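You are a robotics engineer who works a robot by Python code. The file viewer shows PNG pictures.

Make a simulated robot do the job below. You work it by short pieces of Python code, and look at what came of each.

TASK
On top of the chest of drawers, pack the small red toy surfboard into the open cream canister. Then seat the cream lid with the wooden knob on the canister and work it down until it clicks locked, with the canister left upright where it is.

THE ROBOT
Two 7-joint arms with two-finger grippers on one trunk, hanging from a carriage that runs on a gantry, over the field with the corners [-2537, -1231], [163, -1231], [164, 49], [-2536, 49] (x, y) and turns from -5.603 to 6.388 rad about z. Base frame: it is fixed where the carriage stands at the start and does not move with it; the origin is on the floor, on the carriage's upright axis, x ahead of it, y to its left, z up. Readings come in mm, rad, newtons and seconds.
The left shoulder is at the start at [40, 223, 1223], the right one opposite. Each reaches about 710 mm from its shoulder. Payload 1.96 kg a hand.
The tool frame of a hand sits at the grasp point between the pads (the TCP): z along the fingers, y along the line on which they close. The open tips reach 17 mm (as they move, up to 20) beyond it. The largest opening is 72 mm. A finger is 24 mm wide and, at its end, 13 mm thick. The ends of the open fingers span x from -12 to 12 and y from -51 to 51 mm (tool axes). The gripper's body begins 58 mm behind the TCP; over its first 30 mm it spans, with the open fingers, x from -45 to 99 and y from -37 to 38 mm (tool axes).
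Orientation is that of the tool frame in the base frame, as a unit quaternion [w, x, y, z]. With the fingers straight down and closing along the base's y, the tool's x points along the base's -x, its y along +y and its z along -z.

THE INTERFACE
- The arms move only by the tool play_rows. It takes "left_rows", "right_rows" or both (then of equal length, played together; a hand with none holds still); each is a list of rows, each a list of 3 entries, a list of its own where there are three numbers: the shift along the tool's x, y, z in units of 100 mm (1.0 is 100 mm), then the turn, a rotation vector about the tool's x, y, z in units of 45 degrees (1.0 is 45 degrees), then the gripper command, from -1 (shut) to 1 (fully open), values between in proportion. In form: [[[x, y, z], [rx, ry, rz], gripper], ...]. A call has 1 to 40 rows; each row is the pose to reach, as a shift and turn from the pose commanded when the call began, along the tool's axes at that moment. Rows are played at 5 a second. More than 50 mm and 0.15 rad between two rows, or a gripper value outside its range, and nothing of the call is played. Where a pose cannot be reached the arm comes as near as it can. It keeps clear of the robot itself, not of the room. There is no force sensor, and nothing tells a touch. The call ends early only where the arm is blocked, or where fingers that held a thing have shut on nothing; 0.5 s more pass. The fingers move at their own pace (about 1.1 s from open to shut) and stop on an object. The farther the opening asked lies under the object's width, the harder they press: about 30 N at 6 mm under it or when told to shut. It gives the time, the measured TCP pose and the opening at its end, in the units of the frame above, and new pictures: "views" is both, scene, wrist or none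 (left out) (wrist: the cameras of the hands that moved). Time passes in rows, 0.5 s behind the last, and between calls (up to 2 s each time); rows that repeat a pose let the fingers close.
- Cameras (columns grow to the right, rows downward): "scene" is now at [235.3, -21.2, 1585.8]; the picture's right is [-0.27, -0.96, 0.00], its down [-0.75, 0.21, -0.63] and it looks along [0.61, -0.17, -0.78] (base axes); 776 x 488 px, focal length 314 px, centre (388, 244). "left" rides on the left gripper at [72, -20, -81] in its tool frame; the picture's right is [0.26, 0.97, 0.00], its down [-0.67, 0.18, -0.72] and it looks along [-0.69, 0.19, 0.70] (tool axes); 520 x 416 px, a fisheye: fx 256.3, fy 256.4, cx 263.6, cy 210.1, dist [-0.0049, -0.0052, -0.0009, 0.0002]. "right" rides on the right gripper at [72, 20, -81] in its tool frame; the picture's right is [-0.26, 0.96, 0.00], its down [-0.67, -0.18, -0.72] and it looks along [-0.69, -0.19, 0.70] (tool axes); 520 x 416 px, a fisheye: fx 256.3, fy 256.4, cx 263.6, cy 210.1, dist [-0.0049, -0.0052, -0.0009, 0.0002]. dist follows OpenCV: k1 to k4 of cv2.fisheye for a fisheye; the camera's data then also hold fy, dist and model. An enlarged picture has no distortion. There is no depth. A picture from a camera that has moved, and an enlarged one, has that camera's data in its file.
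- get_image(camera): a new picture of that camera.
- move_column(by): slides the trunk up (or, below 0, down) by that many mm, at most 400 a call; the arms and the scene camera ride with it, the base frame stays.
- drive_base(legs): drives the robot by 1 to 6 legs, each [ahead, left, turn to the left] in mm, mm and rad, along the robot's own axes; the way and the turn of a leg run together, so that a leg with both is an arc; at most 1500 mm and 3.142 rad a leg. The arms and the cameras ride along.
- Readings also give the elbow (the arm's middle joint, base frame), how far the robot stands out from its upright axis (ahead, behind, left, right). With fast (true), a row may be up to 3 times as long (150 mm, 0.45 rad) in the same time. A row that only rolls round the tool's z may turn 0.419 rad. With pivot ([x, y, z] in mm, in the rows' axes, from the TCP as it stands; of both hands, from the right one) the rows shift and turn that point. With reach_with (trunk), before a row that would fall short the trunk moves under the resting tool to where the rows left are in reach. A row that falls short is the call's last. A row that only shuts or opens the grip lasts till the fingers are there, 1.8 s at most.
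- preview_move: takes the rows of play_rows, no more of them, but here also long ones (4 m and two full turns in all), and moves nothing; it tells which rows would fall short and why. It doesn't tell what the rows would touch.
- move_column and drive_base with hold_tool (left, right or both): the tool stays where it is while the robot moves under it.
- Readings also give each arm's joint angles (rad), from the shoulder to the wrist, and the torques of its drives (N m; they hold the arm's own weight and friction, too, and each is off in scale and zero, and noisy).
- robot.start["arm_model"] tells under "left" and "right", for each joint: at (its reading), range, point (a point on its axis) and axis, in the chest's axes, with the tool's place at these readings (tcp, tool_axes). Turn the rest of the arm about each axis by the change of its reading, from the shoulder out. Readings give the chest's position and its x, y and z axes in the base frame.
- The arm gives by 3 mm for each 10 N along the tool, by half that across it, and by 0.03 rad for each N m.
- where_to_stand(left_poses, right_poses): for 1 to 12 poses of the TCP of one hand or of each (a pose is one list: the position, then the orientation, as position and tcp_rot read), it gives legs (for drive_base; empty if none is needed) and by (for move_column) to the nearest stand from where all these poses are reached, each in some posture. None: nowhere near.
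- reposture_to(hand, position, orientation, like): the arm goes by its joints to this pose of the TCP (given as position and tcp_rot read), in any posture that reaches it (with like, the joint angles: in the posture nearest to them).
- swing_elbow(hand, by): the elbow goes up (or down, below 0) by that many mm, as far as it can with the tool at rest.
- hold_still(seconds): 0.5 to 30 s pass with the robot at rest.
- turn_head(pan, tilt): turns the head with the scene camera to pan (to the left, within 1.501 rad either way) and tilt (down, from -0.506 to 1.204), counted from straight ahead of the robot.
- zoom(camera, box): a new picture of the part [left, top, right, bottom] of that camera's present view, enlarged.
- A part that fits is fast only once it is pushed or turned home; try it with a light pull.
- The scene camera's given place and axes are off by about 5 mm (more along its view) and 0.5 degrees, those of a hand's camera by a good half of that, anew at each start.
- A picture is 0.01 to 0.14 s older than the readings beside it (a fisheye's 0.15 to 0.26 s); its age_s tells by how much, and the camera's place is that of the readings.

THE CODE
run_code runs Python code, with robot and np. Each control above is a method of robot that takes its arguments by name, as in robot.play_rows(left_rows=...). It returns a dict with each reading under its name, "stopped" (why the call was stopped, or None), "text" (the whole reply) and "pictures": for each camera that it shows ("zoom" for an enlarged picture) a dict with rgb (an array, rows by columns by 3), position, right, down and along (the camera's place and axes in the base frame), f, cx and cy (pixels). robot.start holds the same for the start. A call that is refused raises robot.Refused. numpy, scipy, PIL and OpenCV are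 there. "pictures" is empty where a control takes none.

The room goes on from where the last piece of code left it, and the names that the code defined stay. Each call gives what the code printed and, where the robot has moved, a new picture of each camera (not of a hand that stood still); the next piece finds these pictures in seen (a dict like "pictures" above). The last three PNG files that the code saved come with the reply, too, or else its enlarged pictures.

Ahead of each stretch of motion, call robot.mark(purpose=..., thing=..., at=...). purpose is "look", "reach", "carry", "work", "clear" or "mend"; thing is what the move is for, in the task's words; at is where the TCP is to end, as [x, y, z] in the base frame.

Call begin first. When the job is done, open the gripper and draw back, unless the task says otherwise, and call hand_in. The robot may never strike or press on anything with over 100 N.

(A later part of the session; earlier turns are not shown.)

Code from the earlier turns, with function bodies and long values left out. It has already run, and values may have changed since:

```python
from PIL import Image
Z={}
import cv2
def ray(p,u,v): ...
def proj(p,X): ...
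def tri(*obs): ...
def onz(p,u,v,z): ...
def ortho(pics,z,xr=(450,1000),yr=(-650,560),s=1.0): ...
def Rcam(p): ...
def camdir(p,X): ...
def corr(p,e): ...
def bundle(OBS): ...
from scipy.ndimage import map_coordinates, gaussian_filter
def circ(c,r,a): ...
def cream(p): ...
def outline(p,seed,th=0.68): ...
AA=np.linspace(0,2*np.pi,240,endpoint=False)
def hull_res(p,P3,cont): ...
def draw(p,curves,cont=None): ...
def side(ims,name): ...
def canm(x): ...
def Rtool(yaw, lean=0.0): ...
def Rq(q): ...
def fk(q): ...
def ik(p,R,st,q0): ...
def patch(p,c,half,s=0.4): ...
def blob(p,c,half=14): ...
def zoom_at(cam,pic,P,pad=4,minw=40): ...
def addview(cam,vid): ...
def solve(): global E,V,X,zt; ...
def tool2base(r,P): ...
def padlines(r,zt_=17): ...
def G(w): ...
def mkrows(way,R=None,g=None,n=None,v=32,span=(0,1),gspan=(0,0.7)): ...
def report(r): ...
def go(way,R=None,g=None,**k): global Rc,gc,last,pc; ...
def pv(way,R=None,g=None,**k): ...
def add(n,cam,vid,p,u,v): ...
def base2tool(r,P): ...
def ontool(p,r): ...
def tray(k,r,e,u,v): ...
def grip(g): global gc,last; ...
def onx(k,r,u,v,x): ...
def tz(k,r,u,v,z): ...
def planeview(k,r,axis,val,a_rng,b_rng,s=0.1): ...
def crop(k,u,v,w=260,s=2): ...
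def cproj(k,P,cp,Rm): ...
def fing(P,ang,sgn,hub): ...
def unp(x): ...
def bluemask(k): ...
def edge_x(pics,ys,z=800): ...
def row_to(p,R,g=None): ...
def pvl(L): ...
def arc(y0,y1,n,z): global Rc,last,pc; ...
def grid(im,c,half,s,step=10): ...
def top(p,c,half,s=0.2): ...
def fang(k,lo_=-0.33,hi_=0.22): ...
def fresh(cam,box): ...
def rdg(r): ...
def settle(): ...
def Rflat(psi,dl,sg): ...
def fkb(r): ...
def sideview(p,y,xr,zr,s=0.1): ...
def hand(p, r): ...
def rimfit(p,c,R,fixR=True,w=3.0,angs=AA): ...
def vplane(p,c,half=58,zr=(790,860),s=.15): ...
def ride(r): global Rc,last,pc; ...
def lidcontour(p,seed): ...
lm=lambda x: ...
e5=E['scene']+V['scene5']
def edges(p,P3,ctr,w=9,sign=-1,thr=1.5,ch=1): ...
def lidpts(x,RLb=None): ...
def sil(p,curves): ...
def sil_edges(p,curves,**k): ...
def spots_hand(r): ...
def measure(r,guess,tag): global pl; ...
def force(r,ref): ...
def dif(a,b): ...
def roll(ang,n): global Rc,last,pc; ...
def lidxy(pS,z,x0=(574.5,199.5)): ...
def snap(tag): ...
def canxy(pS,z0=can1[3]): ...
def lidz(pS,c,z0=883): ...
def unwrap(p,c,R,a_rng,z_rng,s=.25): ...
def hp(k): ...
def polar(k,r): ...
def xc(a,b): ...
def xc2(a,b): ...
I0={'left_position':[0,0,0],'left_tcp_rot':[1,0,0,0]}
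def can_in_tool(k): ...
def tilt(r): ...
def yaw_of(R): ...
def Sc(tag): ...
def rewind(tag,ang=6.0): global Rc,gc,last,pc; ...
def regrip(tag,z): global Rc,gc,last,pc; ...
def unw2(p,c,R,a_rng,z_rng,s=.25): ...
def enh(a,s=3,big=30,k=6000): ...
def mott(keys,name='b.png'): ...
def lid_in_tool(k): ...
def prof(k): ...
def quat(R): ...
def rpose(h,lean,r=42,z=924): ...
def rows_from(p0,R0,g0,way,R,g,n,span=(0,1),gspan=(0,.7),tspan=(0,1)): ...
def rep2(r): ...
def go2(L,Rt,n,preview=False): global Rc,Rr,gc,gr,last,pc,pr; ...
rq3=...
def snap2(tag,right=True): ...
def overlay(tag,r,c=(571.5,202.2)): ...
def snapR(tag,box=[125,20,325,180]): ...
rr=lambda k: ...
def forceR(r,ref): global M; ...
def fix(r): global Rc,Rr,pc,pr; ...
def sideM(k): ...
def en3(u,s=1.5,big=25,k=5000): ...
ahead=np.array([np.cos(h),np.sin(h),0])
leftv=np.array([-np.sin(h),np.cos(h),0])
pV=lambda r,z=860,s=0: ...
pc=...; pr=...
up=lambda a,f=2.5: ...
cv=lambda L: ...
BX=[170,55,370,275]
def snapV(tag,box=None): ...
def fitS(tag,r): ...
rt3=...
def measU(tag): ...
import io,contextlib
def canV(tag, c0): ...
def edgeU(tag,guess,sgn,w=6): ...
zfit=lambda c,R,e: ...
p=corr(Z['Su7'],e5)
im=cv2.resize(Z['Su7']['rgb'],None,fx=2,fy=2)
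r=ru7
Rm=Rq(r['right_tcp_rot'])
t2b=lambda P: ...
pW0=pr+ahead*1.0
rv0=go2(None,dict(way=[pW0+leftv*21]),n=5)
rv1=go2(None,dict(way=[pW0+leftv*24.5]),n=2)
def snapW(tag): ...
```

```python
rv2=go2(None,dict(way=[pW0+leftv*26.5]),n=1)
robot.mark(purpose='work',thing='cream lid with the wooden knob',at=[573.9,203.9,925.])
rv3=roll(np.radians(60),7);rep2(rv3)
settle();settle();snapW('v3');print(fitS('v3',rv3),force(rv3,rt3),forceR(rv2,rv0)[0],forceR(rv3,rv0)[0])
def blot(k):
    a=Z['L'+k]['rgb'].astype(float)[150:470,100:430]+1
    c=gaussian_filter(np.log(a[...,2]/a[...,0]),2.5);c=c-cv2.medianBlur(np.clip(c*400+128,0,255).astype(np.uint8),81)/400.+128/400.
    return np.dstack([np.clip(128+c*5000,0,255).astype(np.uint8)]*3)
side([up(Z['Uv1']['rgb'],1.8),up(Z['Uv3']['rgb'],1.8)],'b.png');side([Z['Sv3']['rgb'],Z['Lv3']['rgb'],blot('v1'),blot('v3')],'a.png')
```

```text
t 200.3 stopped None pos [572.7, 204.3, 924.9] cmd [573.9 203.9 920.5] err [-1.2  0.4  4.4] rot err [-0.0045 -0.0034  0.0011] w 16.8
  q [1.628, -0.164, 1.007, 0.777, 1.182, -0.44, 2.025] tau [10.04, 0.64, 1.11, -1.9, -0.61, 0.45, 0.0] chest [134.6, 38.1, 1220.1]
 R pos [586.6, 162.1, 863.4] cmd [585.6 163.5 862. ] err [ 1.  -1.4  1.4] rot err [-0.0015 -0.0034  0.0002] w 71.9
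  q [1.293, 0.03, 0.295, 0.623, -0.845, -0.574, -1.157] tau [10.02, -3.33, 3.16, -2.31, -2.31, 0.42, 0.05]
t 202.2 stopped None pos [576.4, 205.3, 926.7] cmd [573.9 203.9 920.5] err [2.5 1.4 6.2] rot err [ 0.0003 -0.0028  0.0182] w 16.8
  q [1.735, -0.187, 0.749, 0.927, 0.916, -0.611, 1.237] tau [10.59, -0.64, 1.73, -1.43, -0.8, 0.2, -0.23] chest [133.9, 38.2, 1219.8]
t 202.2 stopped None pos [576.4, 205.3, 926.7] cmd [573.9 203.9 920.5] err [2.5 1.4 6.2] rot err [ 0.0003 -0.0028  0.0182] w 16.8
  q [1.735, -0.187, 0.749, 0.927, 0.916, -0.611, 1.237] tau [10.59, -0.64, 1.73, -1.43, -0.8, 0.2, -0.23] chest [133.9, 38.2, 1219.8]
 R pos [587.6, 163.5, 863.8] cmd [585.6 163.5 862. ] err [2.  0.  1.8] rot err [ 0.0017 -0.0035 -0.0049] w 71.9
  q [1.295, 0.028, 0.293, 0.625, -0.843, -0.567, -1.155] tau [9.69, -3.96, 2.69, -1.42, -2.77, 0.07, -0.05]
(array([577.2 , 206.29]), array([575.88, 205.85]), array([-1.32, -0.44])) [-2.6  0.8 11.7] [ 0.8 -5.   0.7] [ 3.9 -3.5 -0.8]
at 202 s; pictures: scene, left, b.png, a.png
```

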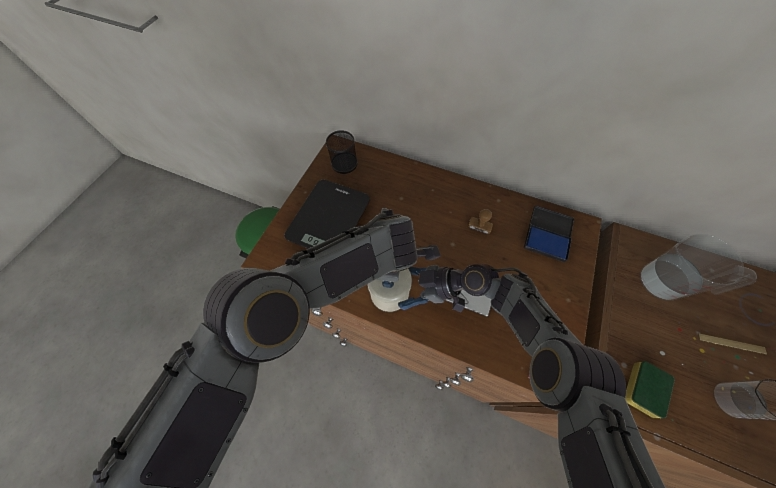

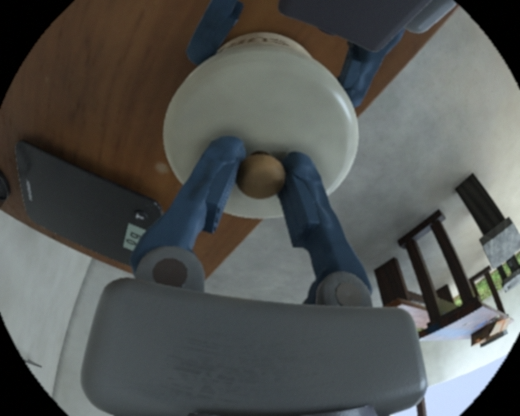

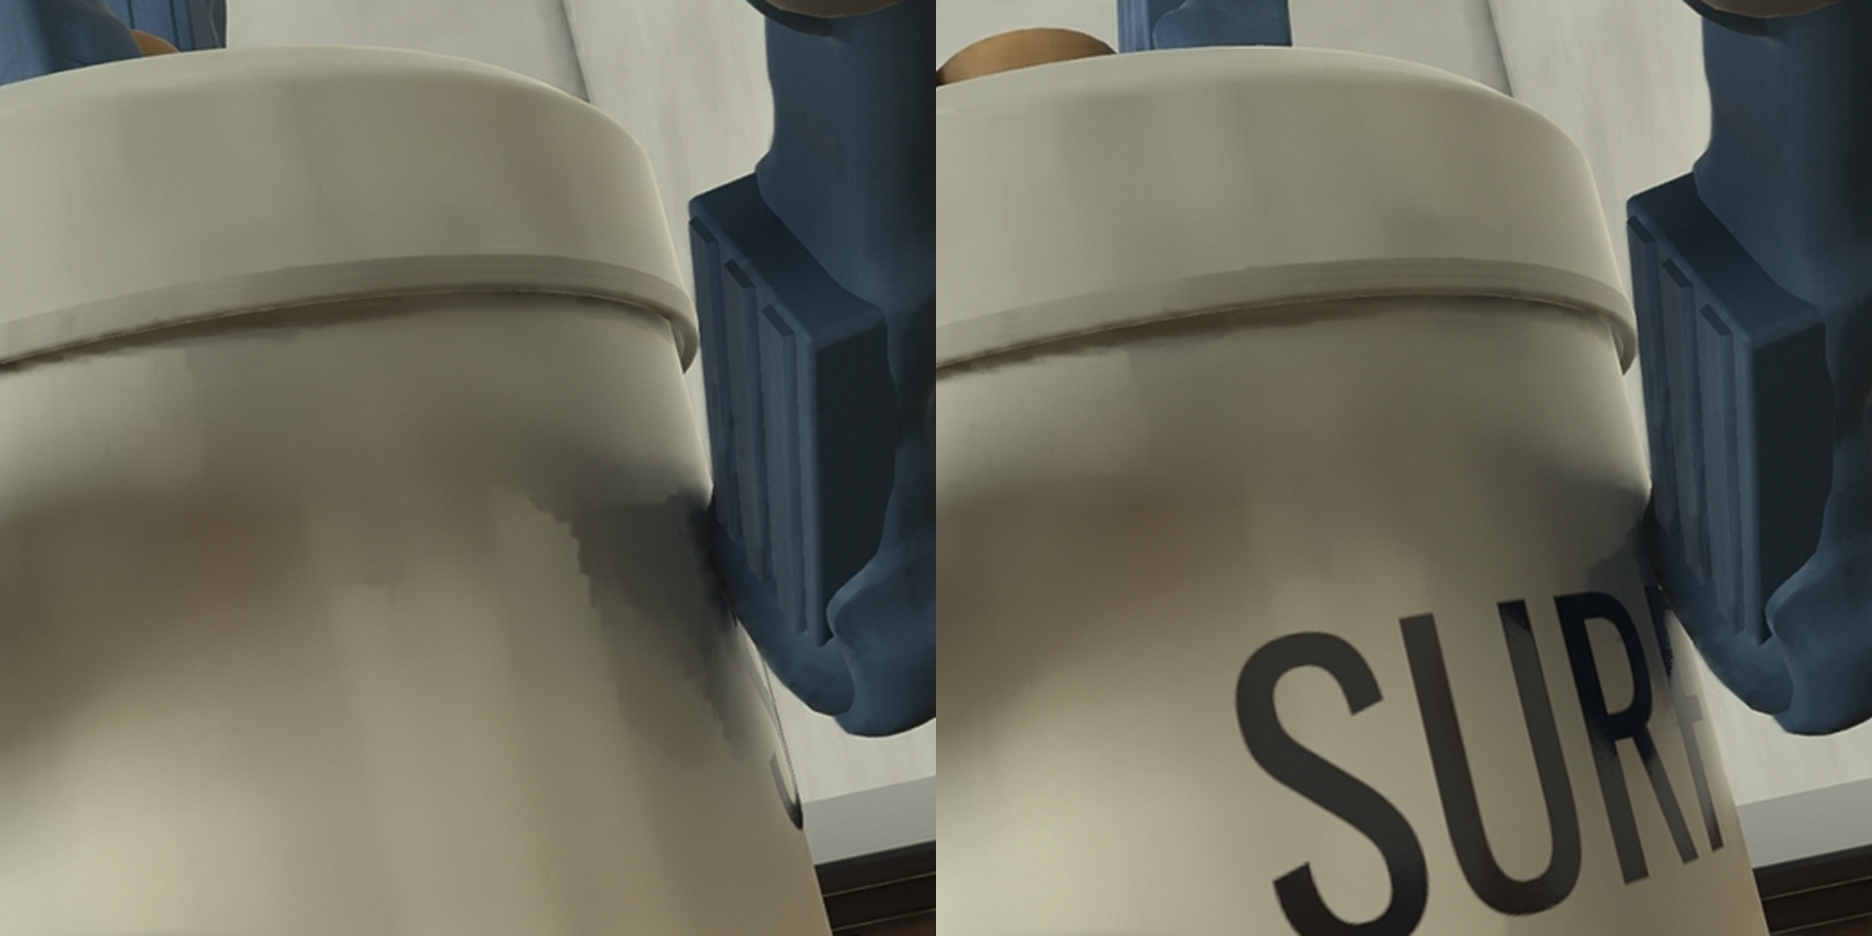

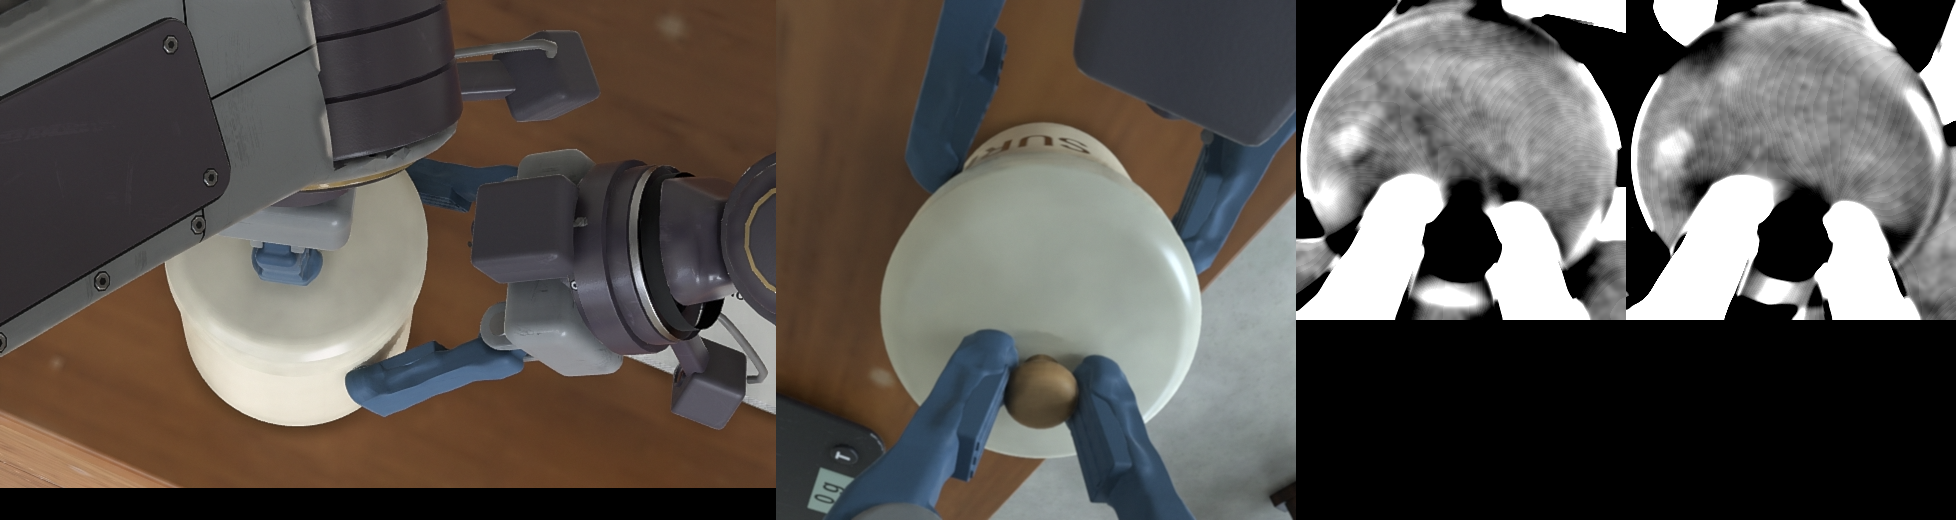

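```python
rv4=go2(dict(way=[pc-leftv*1.0]),dict(way=[pW0+leftv*29]),n=2)
rv5=roll(np.radians(60),7);rep2(rv5)
settle();settle();snapW('v5');print(fitS('v5',rv5),force(rv5,rq3),forceR(rv4,rv0)[0],forceR(rv5,rv0)[0])
side([up(Z['Uv3']['rgb'],1.8),up(Z['Uv5']['rgb'],1.8)],'b.png');side([Z['Sv5']['rgb'],Z['Lv5']['rgb'],blot('v3'),blot('v5')],'a.png')
```

```text
t 202.7 stopped None pos [576.3, 205.2, 926.7] cmd [574.2 202.9 920.5] err [2.1 2.3 6.2] rot err [ 0.0003 -0.0028  0.0082] w 16.8
  q [1.738, -0.187, 0.749, 0.932, 0.915, -0.609, 1.232] tau [10.13, -1.3, 3.24, -1.07, -1.23, -0.23, -0.07] chest [134.1, 38.2, 1219.8]
 R pos [587.6, 163.8, 863.7] cmd [585.  165.9 862. ] err [ 2.6 -2.1  1.7] rot err [ 0.0018 -0.0048 -0.0024] w 71.9
  q [1.293, 0.028, 0.295, 0.621, -0.841, -0.571, -1.155] tau [9.03, -5.41, 3.23, -1.73, -2.7, 0.23, -0.01]
t 204.6 stopped None pos [576.1, 206.4, 926.0] cmd [574.2 202.9 920.5] err [1.9 3.5 5.5] rot err [ 0.0063 -0.0104  0.0222] w 16.8
  q [1.841, -0.243, 0.503, 1.059, 0.576, -0.705, 0.478] tau [9.49, -2.66, 3.96, -1.01, -1.87, -0.56, -0.31] chest [134.4, 38.4, 1219.7]
t 204.6 stopped None pos [576.1, 206.4, 926.0] cmd [574.2 202.9 920.5] err [1.9 3.5 5.5] rot err [ 0.0063 -0.0104  0.0222] w 16.8
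  q [1.841, -0.243, 0.503, 1.059, 0.576, -0.705, 0.478] tau [9.49, -2.66, 3.96, -1.01, -1.87, -0.56, -0.31] chest [134.4, 38.4, 1219.7]
 R pos [588.1, 163.4, 863.6] cmd [585.  165.9 862. ] err [ 3.1 -2.5  1.6] rot err [-0.0023 -0.0027 -0.0075] w 71.9
  q [1.293, 0.026, 0.293, 0.623, -0.838, -0.565, -1.155] tau [10.06, -5.99, 3.68, -1.55, -3.6, 0.16, -0.04]
(array([577.99, 207.79]), array([577.31, 207.61]), array([-0.68, -0.18])) [ 3.1 11.   7.6] [ 2.7 -8.2  2.2] [ 5.1 -6.8 -2.2]
at 205 s; pictures: scene, left, b.png, a.png
```

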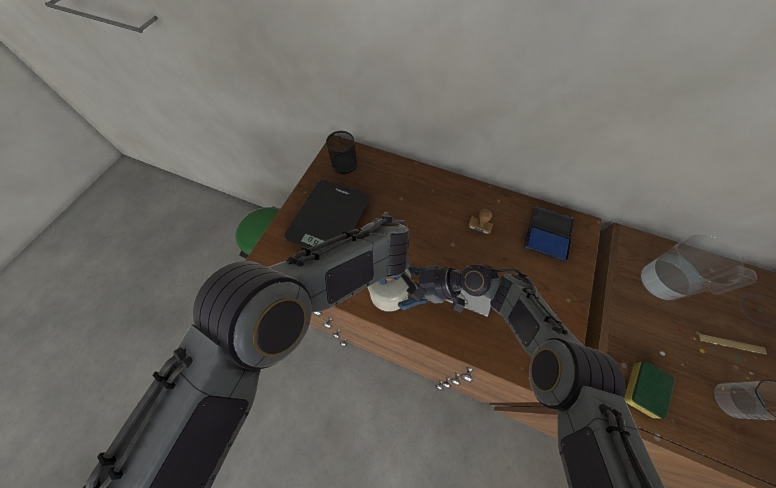

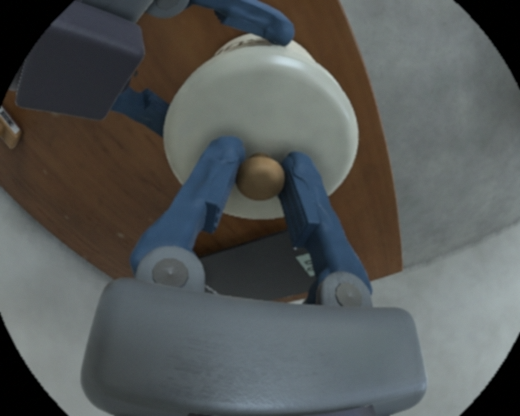

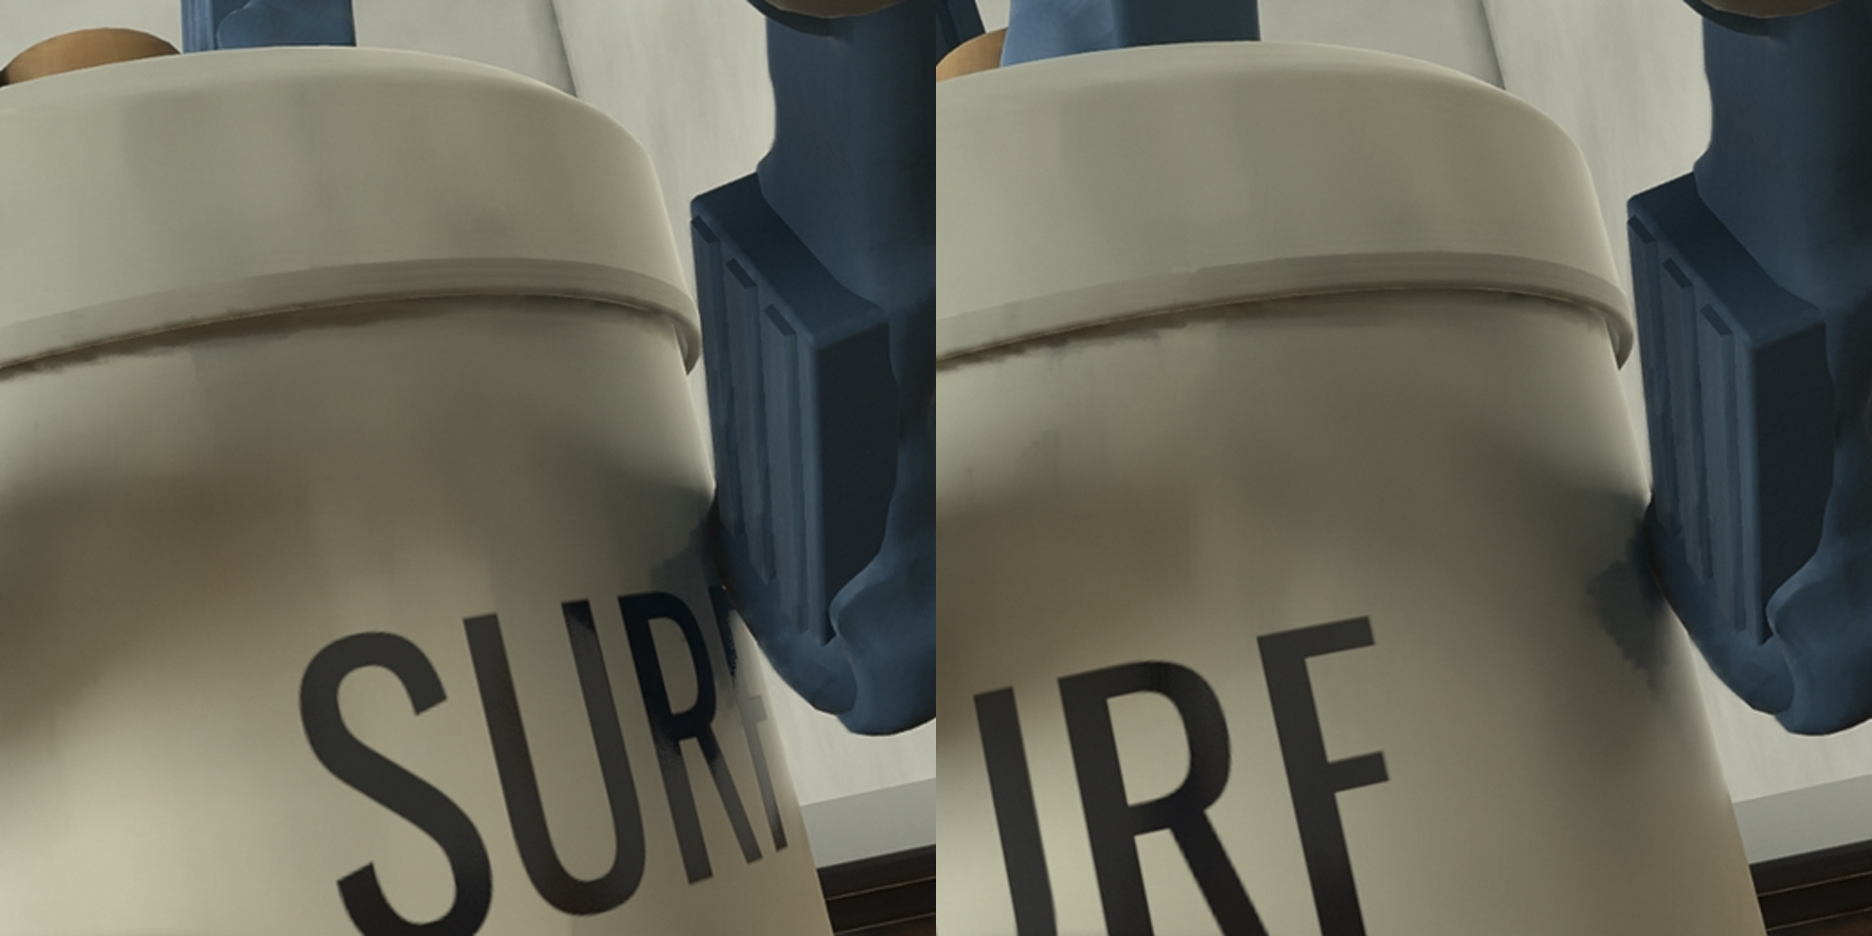

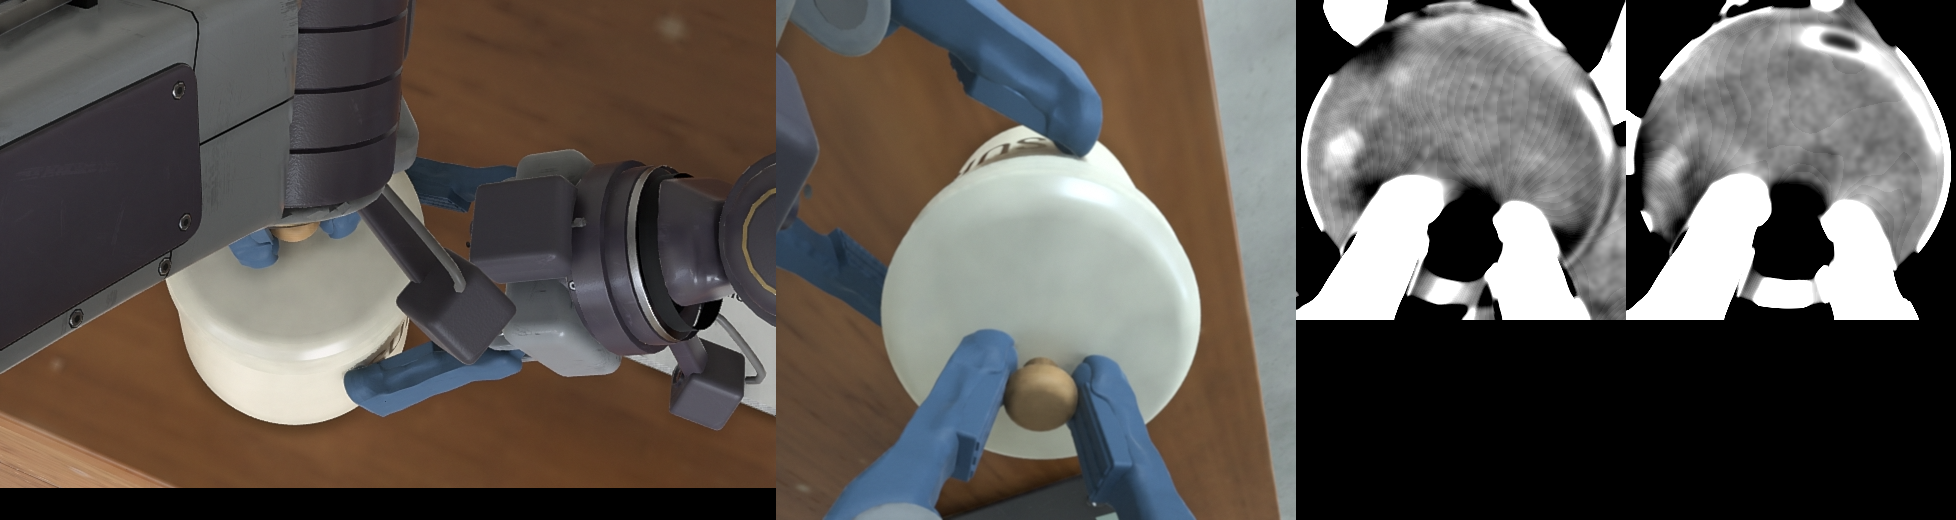

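```python
ims=[];rows_=[]
for k,r_k in [('v1',rv1),('v3',rv3),('v5',rv5)]:
    p=hand(Z['L'+k],I0)
    # lid top, polar, in tool frame
    A,Rr_=np.meshgrid(np.radians(np.arange(-120,0,.25)),np.arange(45,15,-.2))
    P=np.stack([-.3+Rr_.ravel()*np.cos(A.ravel()),.42+Rr_.ravel()*np.sin(A.ravel()),np.full(A.size,21.5)],1)
    uv=proj(p,P).reshape(A.shape+(2,)).astype(np.float32);u=cv2.remap(p['rgb'].astype(np.float32),uv[...,0],uv[...,1],cv2.INTER_CUBIC)+1
    c=np.log(u[...,2]/u[...,0]);c=gaussian_filter(c,3);c-=np.median(c);im=np.dstack([np.clip(128+c*5000,0,255).astype(np.uint8)]*3).copy()
    for t in range(0,120,10): cv2.putText(im,str(t-120),(t*4,12),0,.33,(255,0,0));im[14::6,t*4]=(255,0,0)
    A,Zg=np.meshgrid(np.radians(np.arange(-70,50,.25)),np.arange(66,96,.2))
    P=np.stack([48*np.cos(A.ravel()),.2+48*np.sin(A.ravel()),Zg.ravel()],1);uv=proj(p,P).reshape(A.shape+(2,)).astype(np.float32);u=cv2.remap(p['rgb'],uv[...,0],uv[...,1],cv2.INTER_CUBIC).copy()
    for t in range(0,120,10): cv2.putText(u,str(t-70),(t*4,12),0,.33,(255,0,0));u[14::6,t*4]=(255,0,0)
    pV_=Z['V'+k];cc=np.array(r_k['right_position'])+leftv*39+ahead*0.5
    w=unwrap(pV_,cc,48,(-140,-20),(830,867.5))
    rows_.append(np.hstack([im[:150],u[:150],w[:150]]))
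Image.fromarray(np.vstack(rows_)).save('a.png')
side([up(Z['Vv1']['rgb'],1.2),up(Z['Vv3']['rgb'],1.2),up(Z['Vv5']['rgb'],1.2)],'b.png')
```

```text
at 205 s; pictures: a.png, b.png
```

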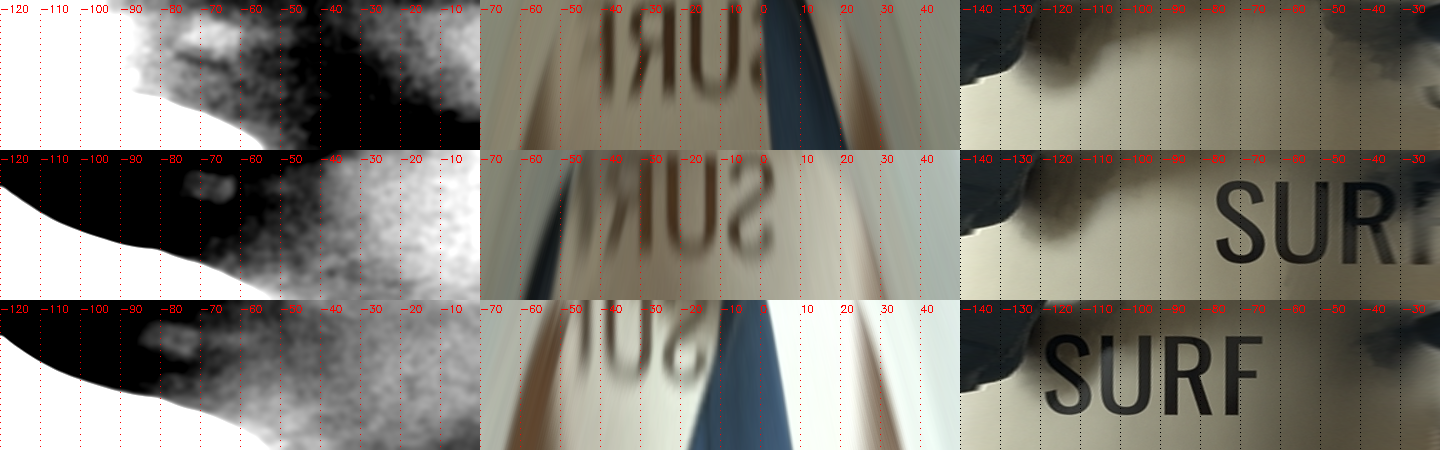

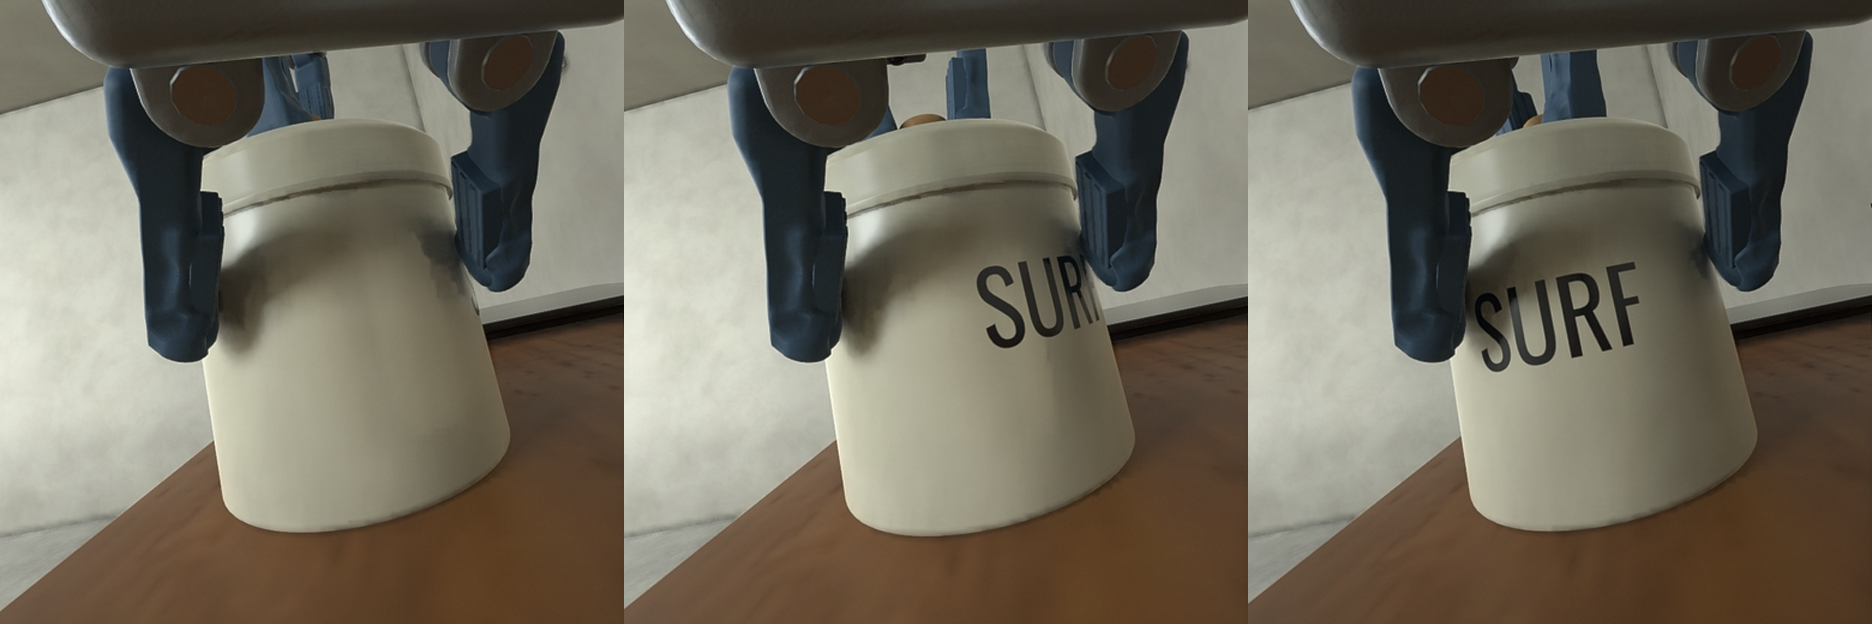

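```python
robot.mark(purpose='mend',thing='cream canister',at=[574.2,202.5,925.])
rw0=go2(dict(way=[np.array([574.2,202.5,921.])]),dict(way=[pW0]),n=4)
rw1=roll(-np.radians(95),8);rep2(rw1)
settle();settle();snap2('w1');snapV('w1');print(fitS('w1',rw1),force(rw1,rt3),lid_in_tool('Lw1'),measU('w1'))
p=hand(Z['Lw1'],rw1);Image.fromarray(unwrap(p,tool2base(rw1,[-.3,.5,46.5])[0],48,(-80,40),(815,875))).save('a.png')
side([up(Z['Vw1']['rgb'],1.4),up(Z['Uw1']['rgb'],1.4),Z['Lw1']['rgb']],'b.png')
```

```text
t 206.7 stopped None pos [576.1, 205.9, 926.0] cmd [574.2 202.5 921. ] err [1.9 3.4 5. ] rot err [ 0.0048 -0.0067  0.0033] w 16.8
  q [1.84, -0.246, 0.497, 1.054, 0.569, -0.71, 0.466] tau [9.12, -0.41, 2.6, -1.09, -0.85, -0.38, 0.0] chest [134.3, 38.0, 1220.1]
 R pos [591.6, 138.5, 862.5] cmd [592.7 137.9 862. ] err [-1.1  0.6  0.5] rot err [ 0.0018 -0.0048 -0.0024] w 71.3
  q [1.304, 0.086, 0.269, 0.658, -0.892, -0.578, -1.171] tau [10.47, -0.95, 1.86, -2.44, -1.87, 0.26, 0.01]
t 208.8 stopped None pos [574.5, 203.6, 925.6] cmd [574.2 202.5 921. ] err [0.3 1.1 4.6] rot err [ 0.0037 -0.0014 -0.0103] w 16.8
  q [1.677, -0.185, 0.876, 0.838, 1.07, -0.538, 1.689] tau [10.58, 0.38, 1.75, -2.31, 0.03, 0.25, 0.19] chest [135.0, 38.5, 1219.9]
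t 208.8 stopped None pos [574.5, 203.6, 925.6] cmd [574.2 202.5 921. ] err [0.3 1.1 4.6] rot err [ 0.0037 -0.0014 -0.0103] w 16.8
  q [1.677, -0.185, 0.876, 0.838, 1.07, -0.538, 1.689] tau [10.58, 0.38, 1.75, -2.31, 0.03, 0.25, 0.19] chest [135.0, 38.5, 1219.9]
 R pos [591.9, 138.2, 862.9] cmd [592.7 137.9 862. ] err [-0.8  0.3  0.9] rot err [ 0.0008 -0.0018  0.0011] w 71.3
  q [1.309, 0.084, 0.265, 0.665, -0.894, -0.572, -1.171] tau [10.08, -0.31, 1.84, -2.31, -1.78, 0.27, 0.0]
(array([575.14, 204.48]), array([574.63, 204.35]), array([-0.51, -0.12])) [-2.  -0.9 10.9] (array([-1.41,  0.61, 44.83]), 0.13) {'top': 93.96, 'bead': 235.3, 'right': 463.46, 'can': 469.6, 'S': 450.74, 'rel': -215.44, 'lat': -6.14}
at 209 s; pictures: scene, right, left, a.png, b.png
```

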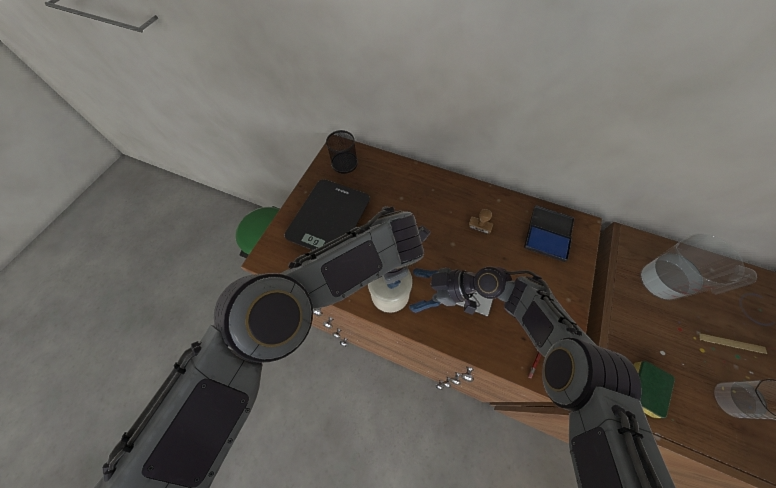

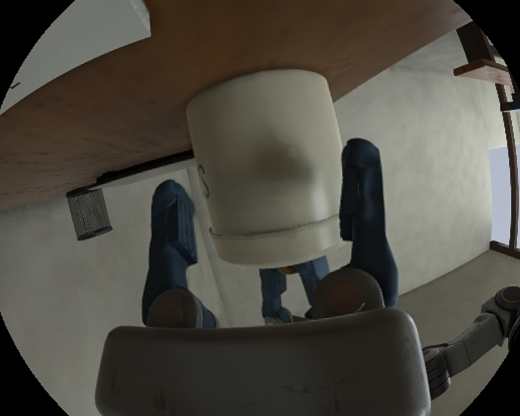

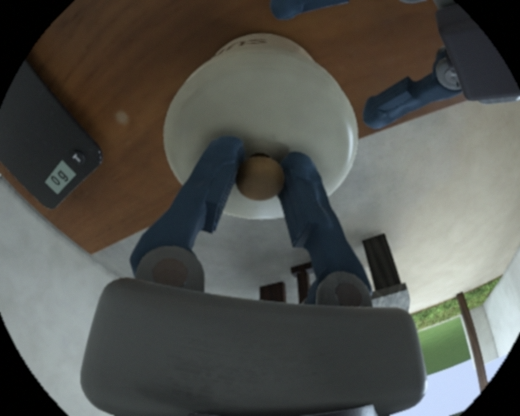

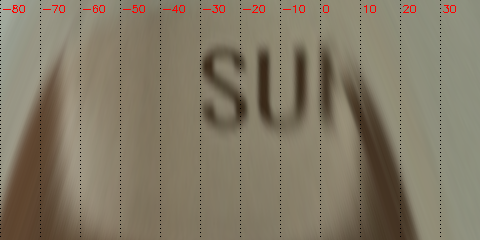

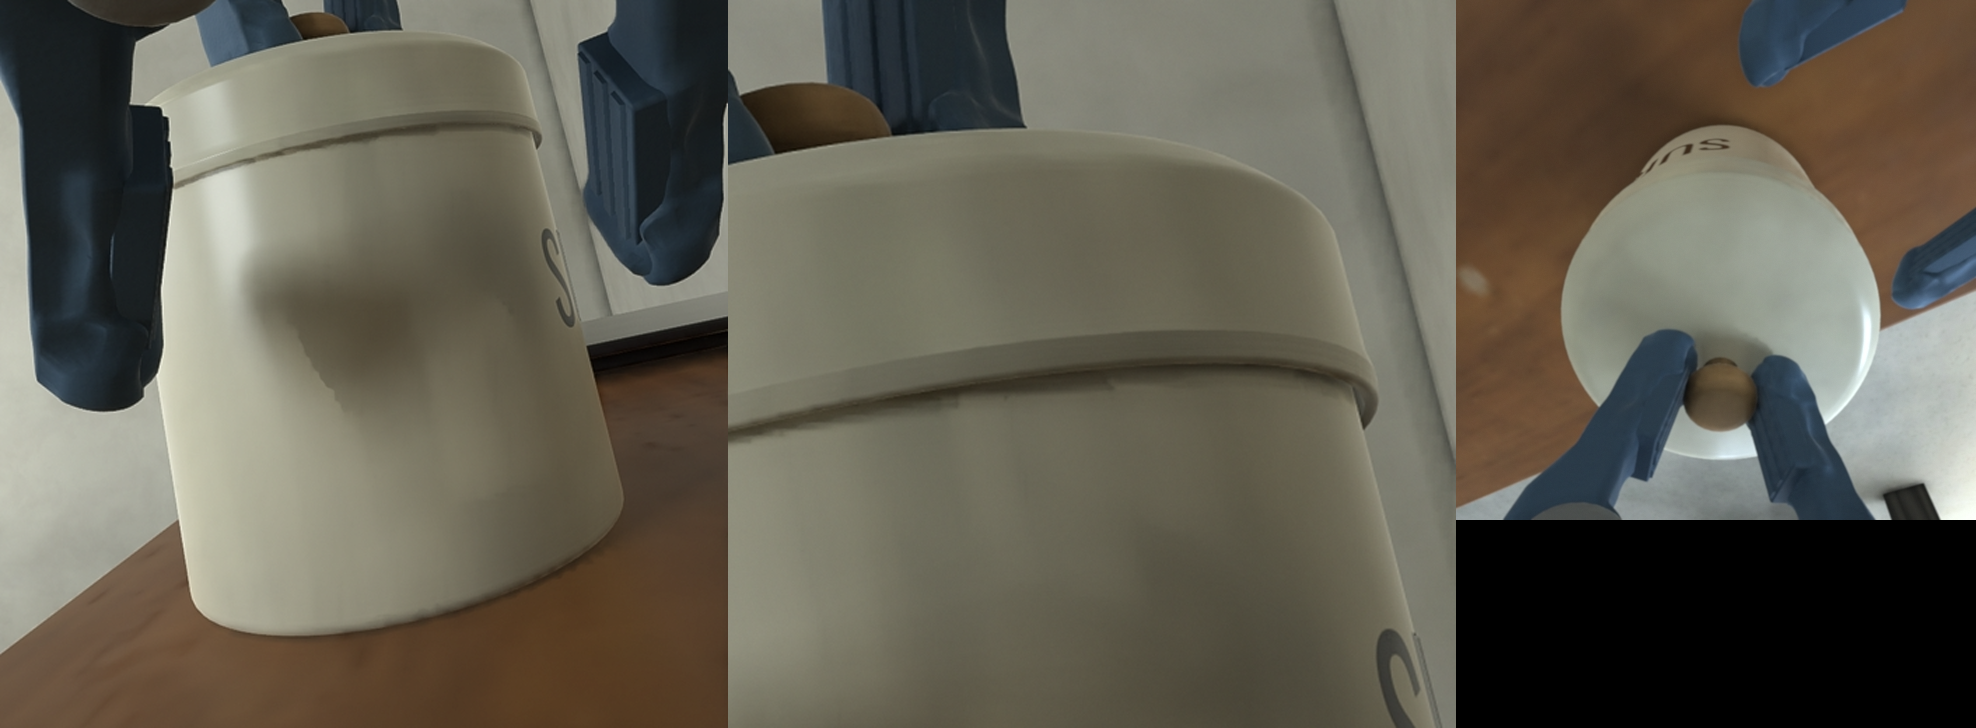

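```python
def Stop(tag):
    L=np.rot90(Z['U'+tag]['rgb'],2).astype(float).mean(2);T=np.rot90(Z['Uw1']['rgb'],2).astype(np.float32).mean(2)[440:505,465:492]
    m=cv2.matchTemplate(L[425:520,450:507].astype(np.float32),T,cv2.TM_CCOEFF_NORMED);m=cv2.resize(m,None,fx=10,fy=10,interpolation=cv2.INTER_CUBIC);i,j=np.unravel_index(m.argmax(),m.shape);return round((j-4.5)/10-15,1),round((i-4.5)/10-15,1)
def avg_tau(n=8):
    rs=[robot.get_image(camera='left') for i in range(n)]
    return np.mean([r['left_joint torques'] for r in rs],0) if 'left_joint torques' in rs[0] else None
robot.mark(purpose='work',thing='cream lid with the wooden knob',at=[574.2,202.5,928.5])
X=[];b0=measU('w1')['bead']
for i,z in enumerate((924.,925.,925.6,926.2,926.8,927.4,928.,928.6,929.2)):
    with contextlib.redirect_stdout(io.StringIO()): r=go2(dict(way=[np.array([574.2,202.5,z])]),None,n=1)
    ta=avg_tau();r=dict(r)
    if ta is not None: r['left_joint torques']=list(ta)
    Z['Ux%d'%i]=robot.zoom(camera='right',box=[200,195,300,275])['pictures']['zoom'];Z['Vx%d'%i]=robot.zoom(camera='right',box=BX)['pictures']['zoom'];m=measU('x%d'%i);s=Stop('x%d'%i);X.append(r)
    print(z,fkb(r).round(1),'bead',m['bead'],'S',s,'lid up (px)',round(b0-m['bead']+s[1],1),'lat',round(m['lat']-0.2*(m['bead']-232),1),'can',m['can'],force(r,rt3),np.round(r['left_joint torques'],2))
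    if b0-m['bead']+s[1]>14: break
side([up(Z['Ux0']['rgb'],1.4),up(Z['Ux%d'%i]['rgb'],1.4)],'b.png')
```

```text
924.0 [575.5 204.  926.6] bead 234.58 S (np.float64(2.2), np.float64(-0.6)) lid up (px) 0.1 lat -7.0 can 470.98 [ 1.9 -2.2  1.2] [13.92  1.28  2.3  -2.18  0.32  0.04  0.06]
925.0 [575.1 203.4 926.1] bead 235.68 S (np.float64(0.2), np.float64(-0.4)) lid up (px) -0.8 lat -7.0 can 468.38 [ 0.5 -1.4  0.8] [14.35  0.54  2.3  -2.9   0.27 -0.05 -0.03]
925.6 [575.5 203.7 926.5] bead 234.06 S (np.float64(4.4), np.float64(-1.7)) lid up (px) -0.5 lat -6.9 can 472.32 [ 0.1 -1.  -0. ] [14.8   0.32  2.48 -3.03  0.18  0.02  0.01]
926.2 [574.9 203.2 927.8] bead 234.5 S (np.float64(4.4), np.float64(-1.4)) lid up (px) -0.6 lat -6.9 can 472.44 [ 0.2 -1.3  0.8] [14.33  1.1   2.89 -2.67  0.01  0.02  0.05]
926.8 [574.9 203.2 927.5] bead 225.28 S (np.float64(2.9), np.float64(-0.6)) lid up (px) 9.4 lat -10.8 can 471.24 [-0.3 -0.5  1. ] [14.43  0.18  2.55 -2.96 -0.01 -0.08 -0.03]
927.4 [575.9 204.  928.2] bead 223.96 S (np.float64(3.9), np.float64(-1.6)) lid up (px) 9.7 lat -10.7 can 472.26 [-0.2 -1.  -1.3] [15.53  0.26  2.37 -3.25  0.03 -0.02 -0.03]
928.0 [576.1 204.1 928.6] bead 215.34 S (np.float64(4.4), np.float64(-1.7)) lid up (px) 18.3 lat -5.0 can 472.76 [-0.2 -1.  -0.6] [15.2   0.6   2.67 -2.98 -0.05  0.09  0.03]
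at 212 s; pictures: scene, b.png
```

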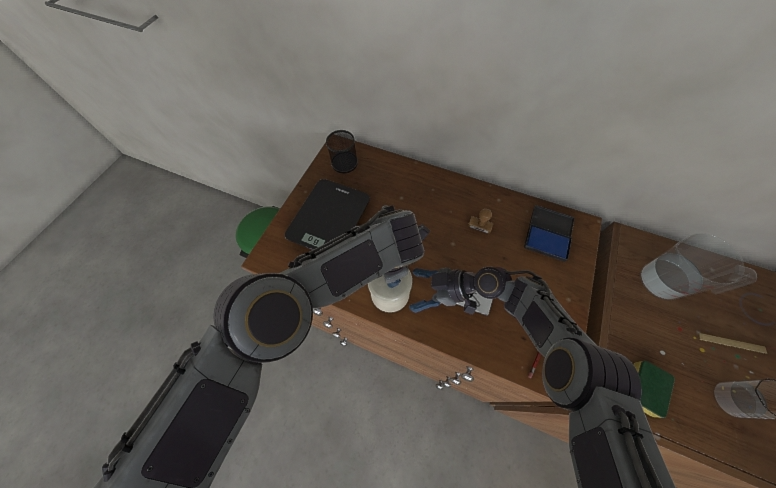

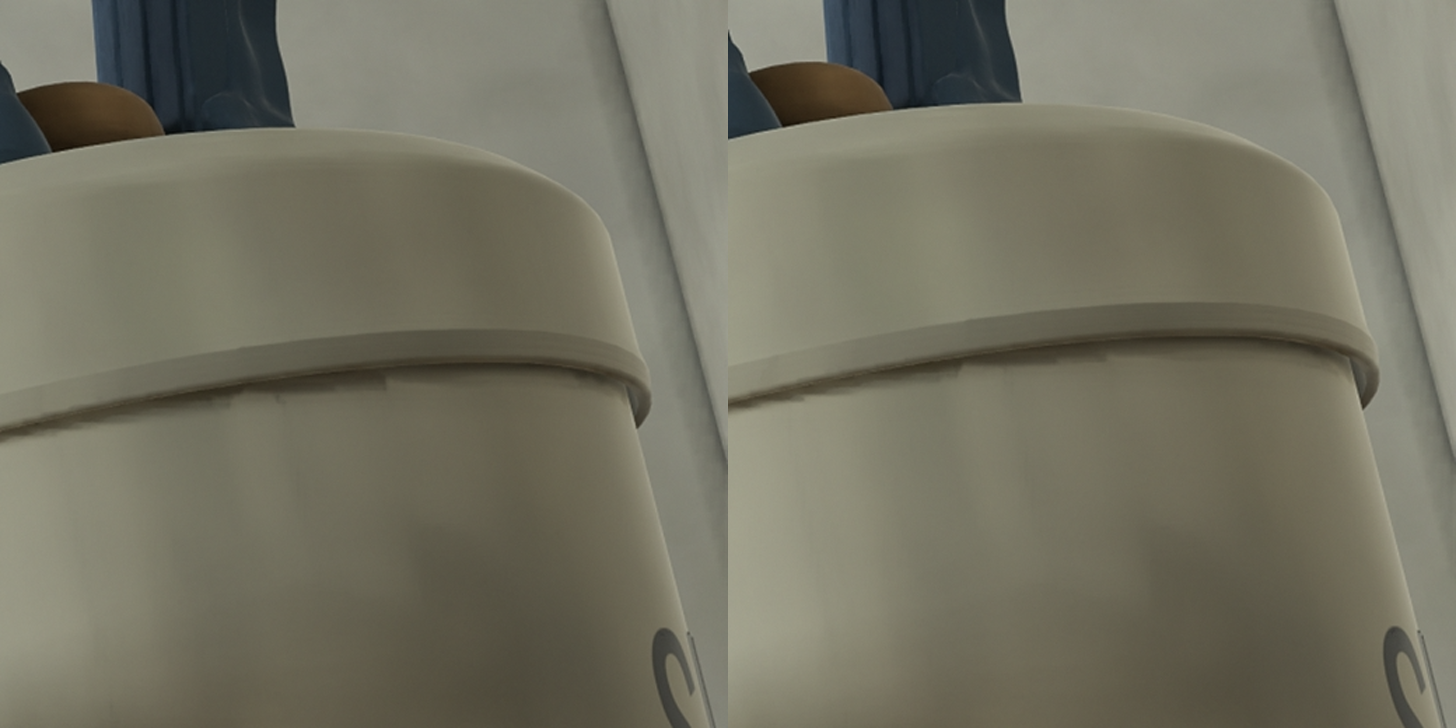

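```python
robot.mark(purpose='mend',thing='cream lid with the wooden knob',at=[574.4,203.2,944.])
ry0=go2(dict(way=[np.array([574.3,202.8,964.])]),None,n=5)
ry1=go2(dict(way=[np.array([574.4,203.2,944.])]),None,n=4)
settle();settle();snap2('y1');snapV('y1');print(fitS('y1',ry1),lid_in_tool('Ly1'))
side([up(Z['Ut2']['rgb'],1.4),up(Z['Uy1']['rgb'],1.4)],'b.png');side([up(Z['Vt2']['rgb'],1.6),up(Z['Vy1']['rgb'],1.6)],'a.png')
```

```text
t 213.0 stopped None pos [575.7, 202.0, 964.4] cmd [574.3 202.8 964. ] err [ 1.4 -0.8  0.4] rot err [0.007  0.0016 0.0004] w 16.8
  q [1.773, -0.166, 0.918, 0.894, 1.133, -0.572, 1.693] tau [15.47, 0.83, 2.8, -3.32, 0.07, 0.0, -0.01] chest [134.6, 38.4, 1219.8]
 R pos [591.4, 138.0, 862.7] cmd [592.7 137.9 862. ] err [-1.3  0.1  0.7] rot err [ 0.0008 -0.0018  0.0011] w 71.3
  q [1.309, 0.084, 0.265, 0.665, -0.894, -0.572, -1.171] tau [10.36, -0.45, 1.83, -2.37, -1.79, 0.3, 0.0]
t 214.1 stopped None pos [574.3, 203.6, 944.7] cmd [574.4 203.2 944. ] err [-0.1  0.4  0.7] rot err [0.007  0.0016 0.0004] w 16.8
  q [1.726, -0.171, 0.902, 0.874, 1.103, -0.548, 1.696] tau [14.73, 1.49, 2.82, -3.1, -0.1, 0.12, 0.02] chest [134.6, 38.5, 1219.8]
 R pos [591.4, 138.1, 862.7] cmd [592.7 137.9 862. ] err [-1.3  0.2  0.7] rot err [ 0.0008 -0.0018  0.0011] w 71.3
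  q [1.309, 0.084, 0.265, 0.665, -0.894, -0.572, -1.171] tau [9.95, -0.28, 1.86, -2.32, -1.79, 0.28, -0.01]
(array([575.04, 204.57]), array([573.99, 204.11]), array([-1.05, -0.45])) (array([-1.43,  0.57, 44.81]), 0.16)
at 214 s; pictures: scene, left, b.png, a.png
```

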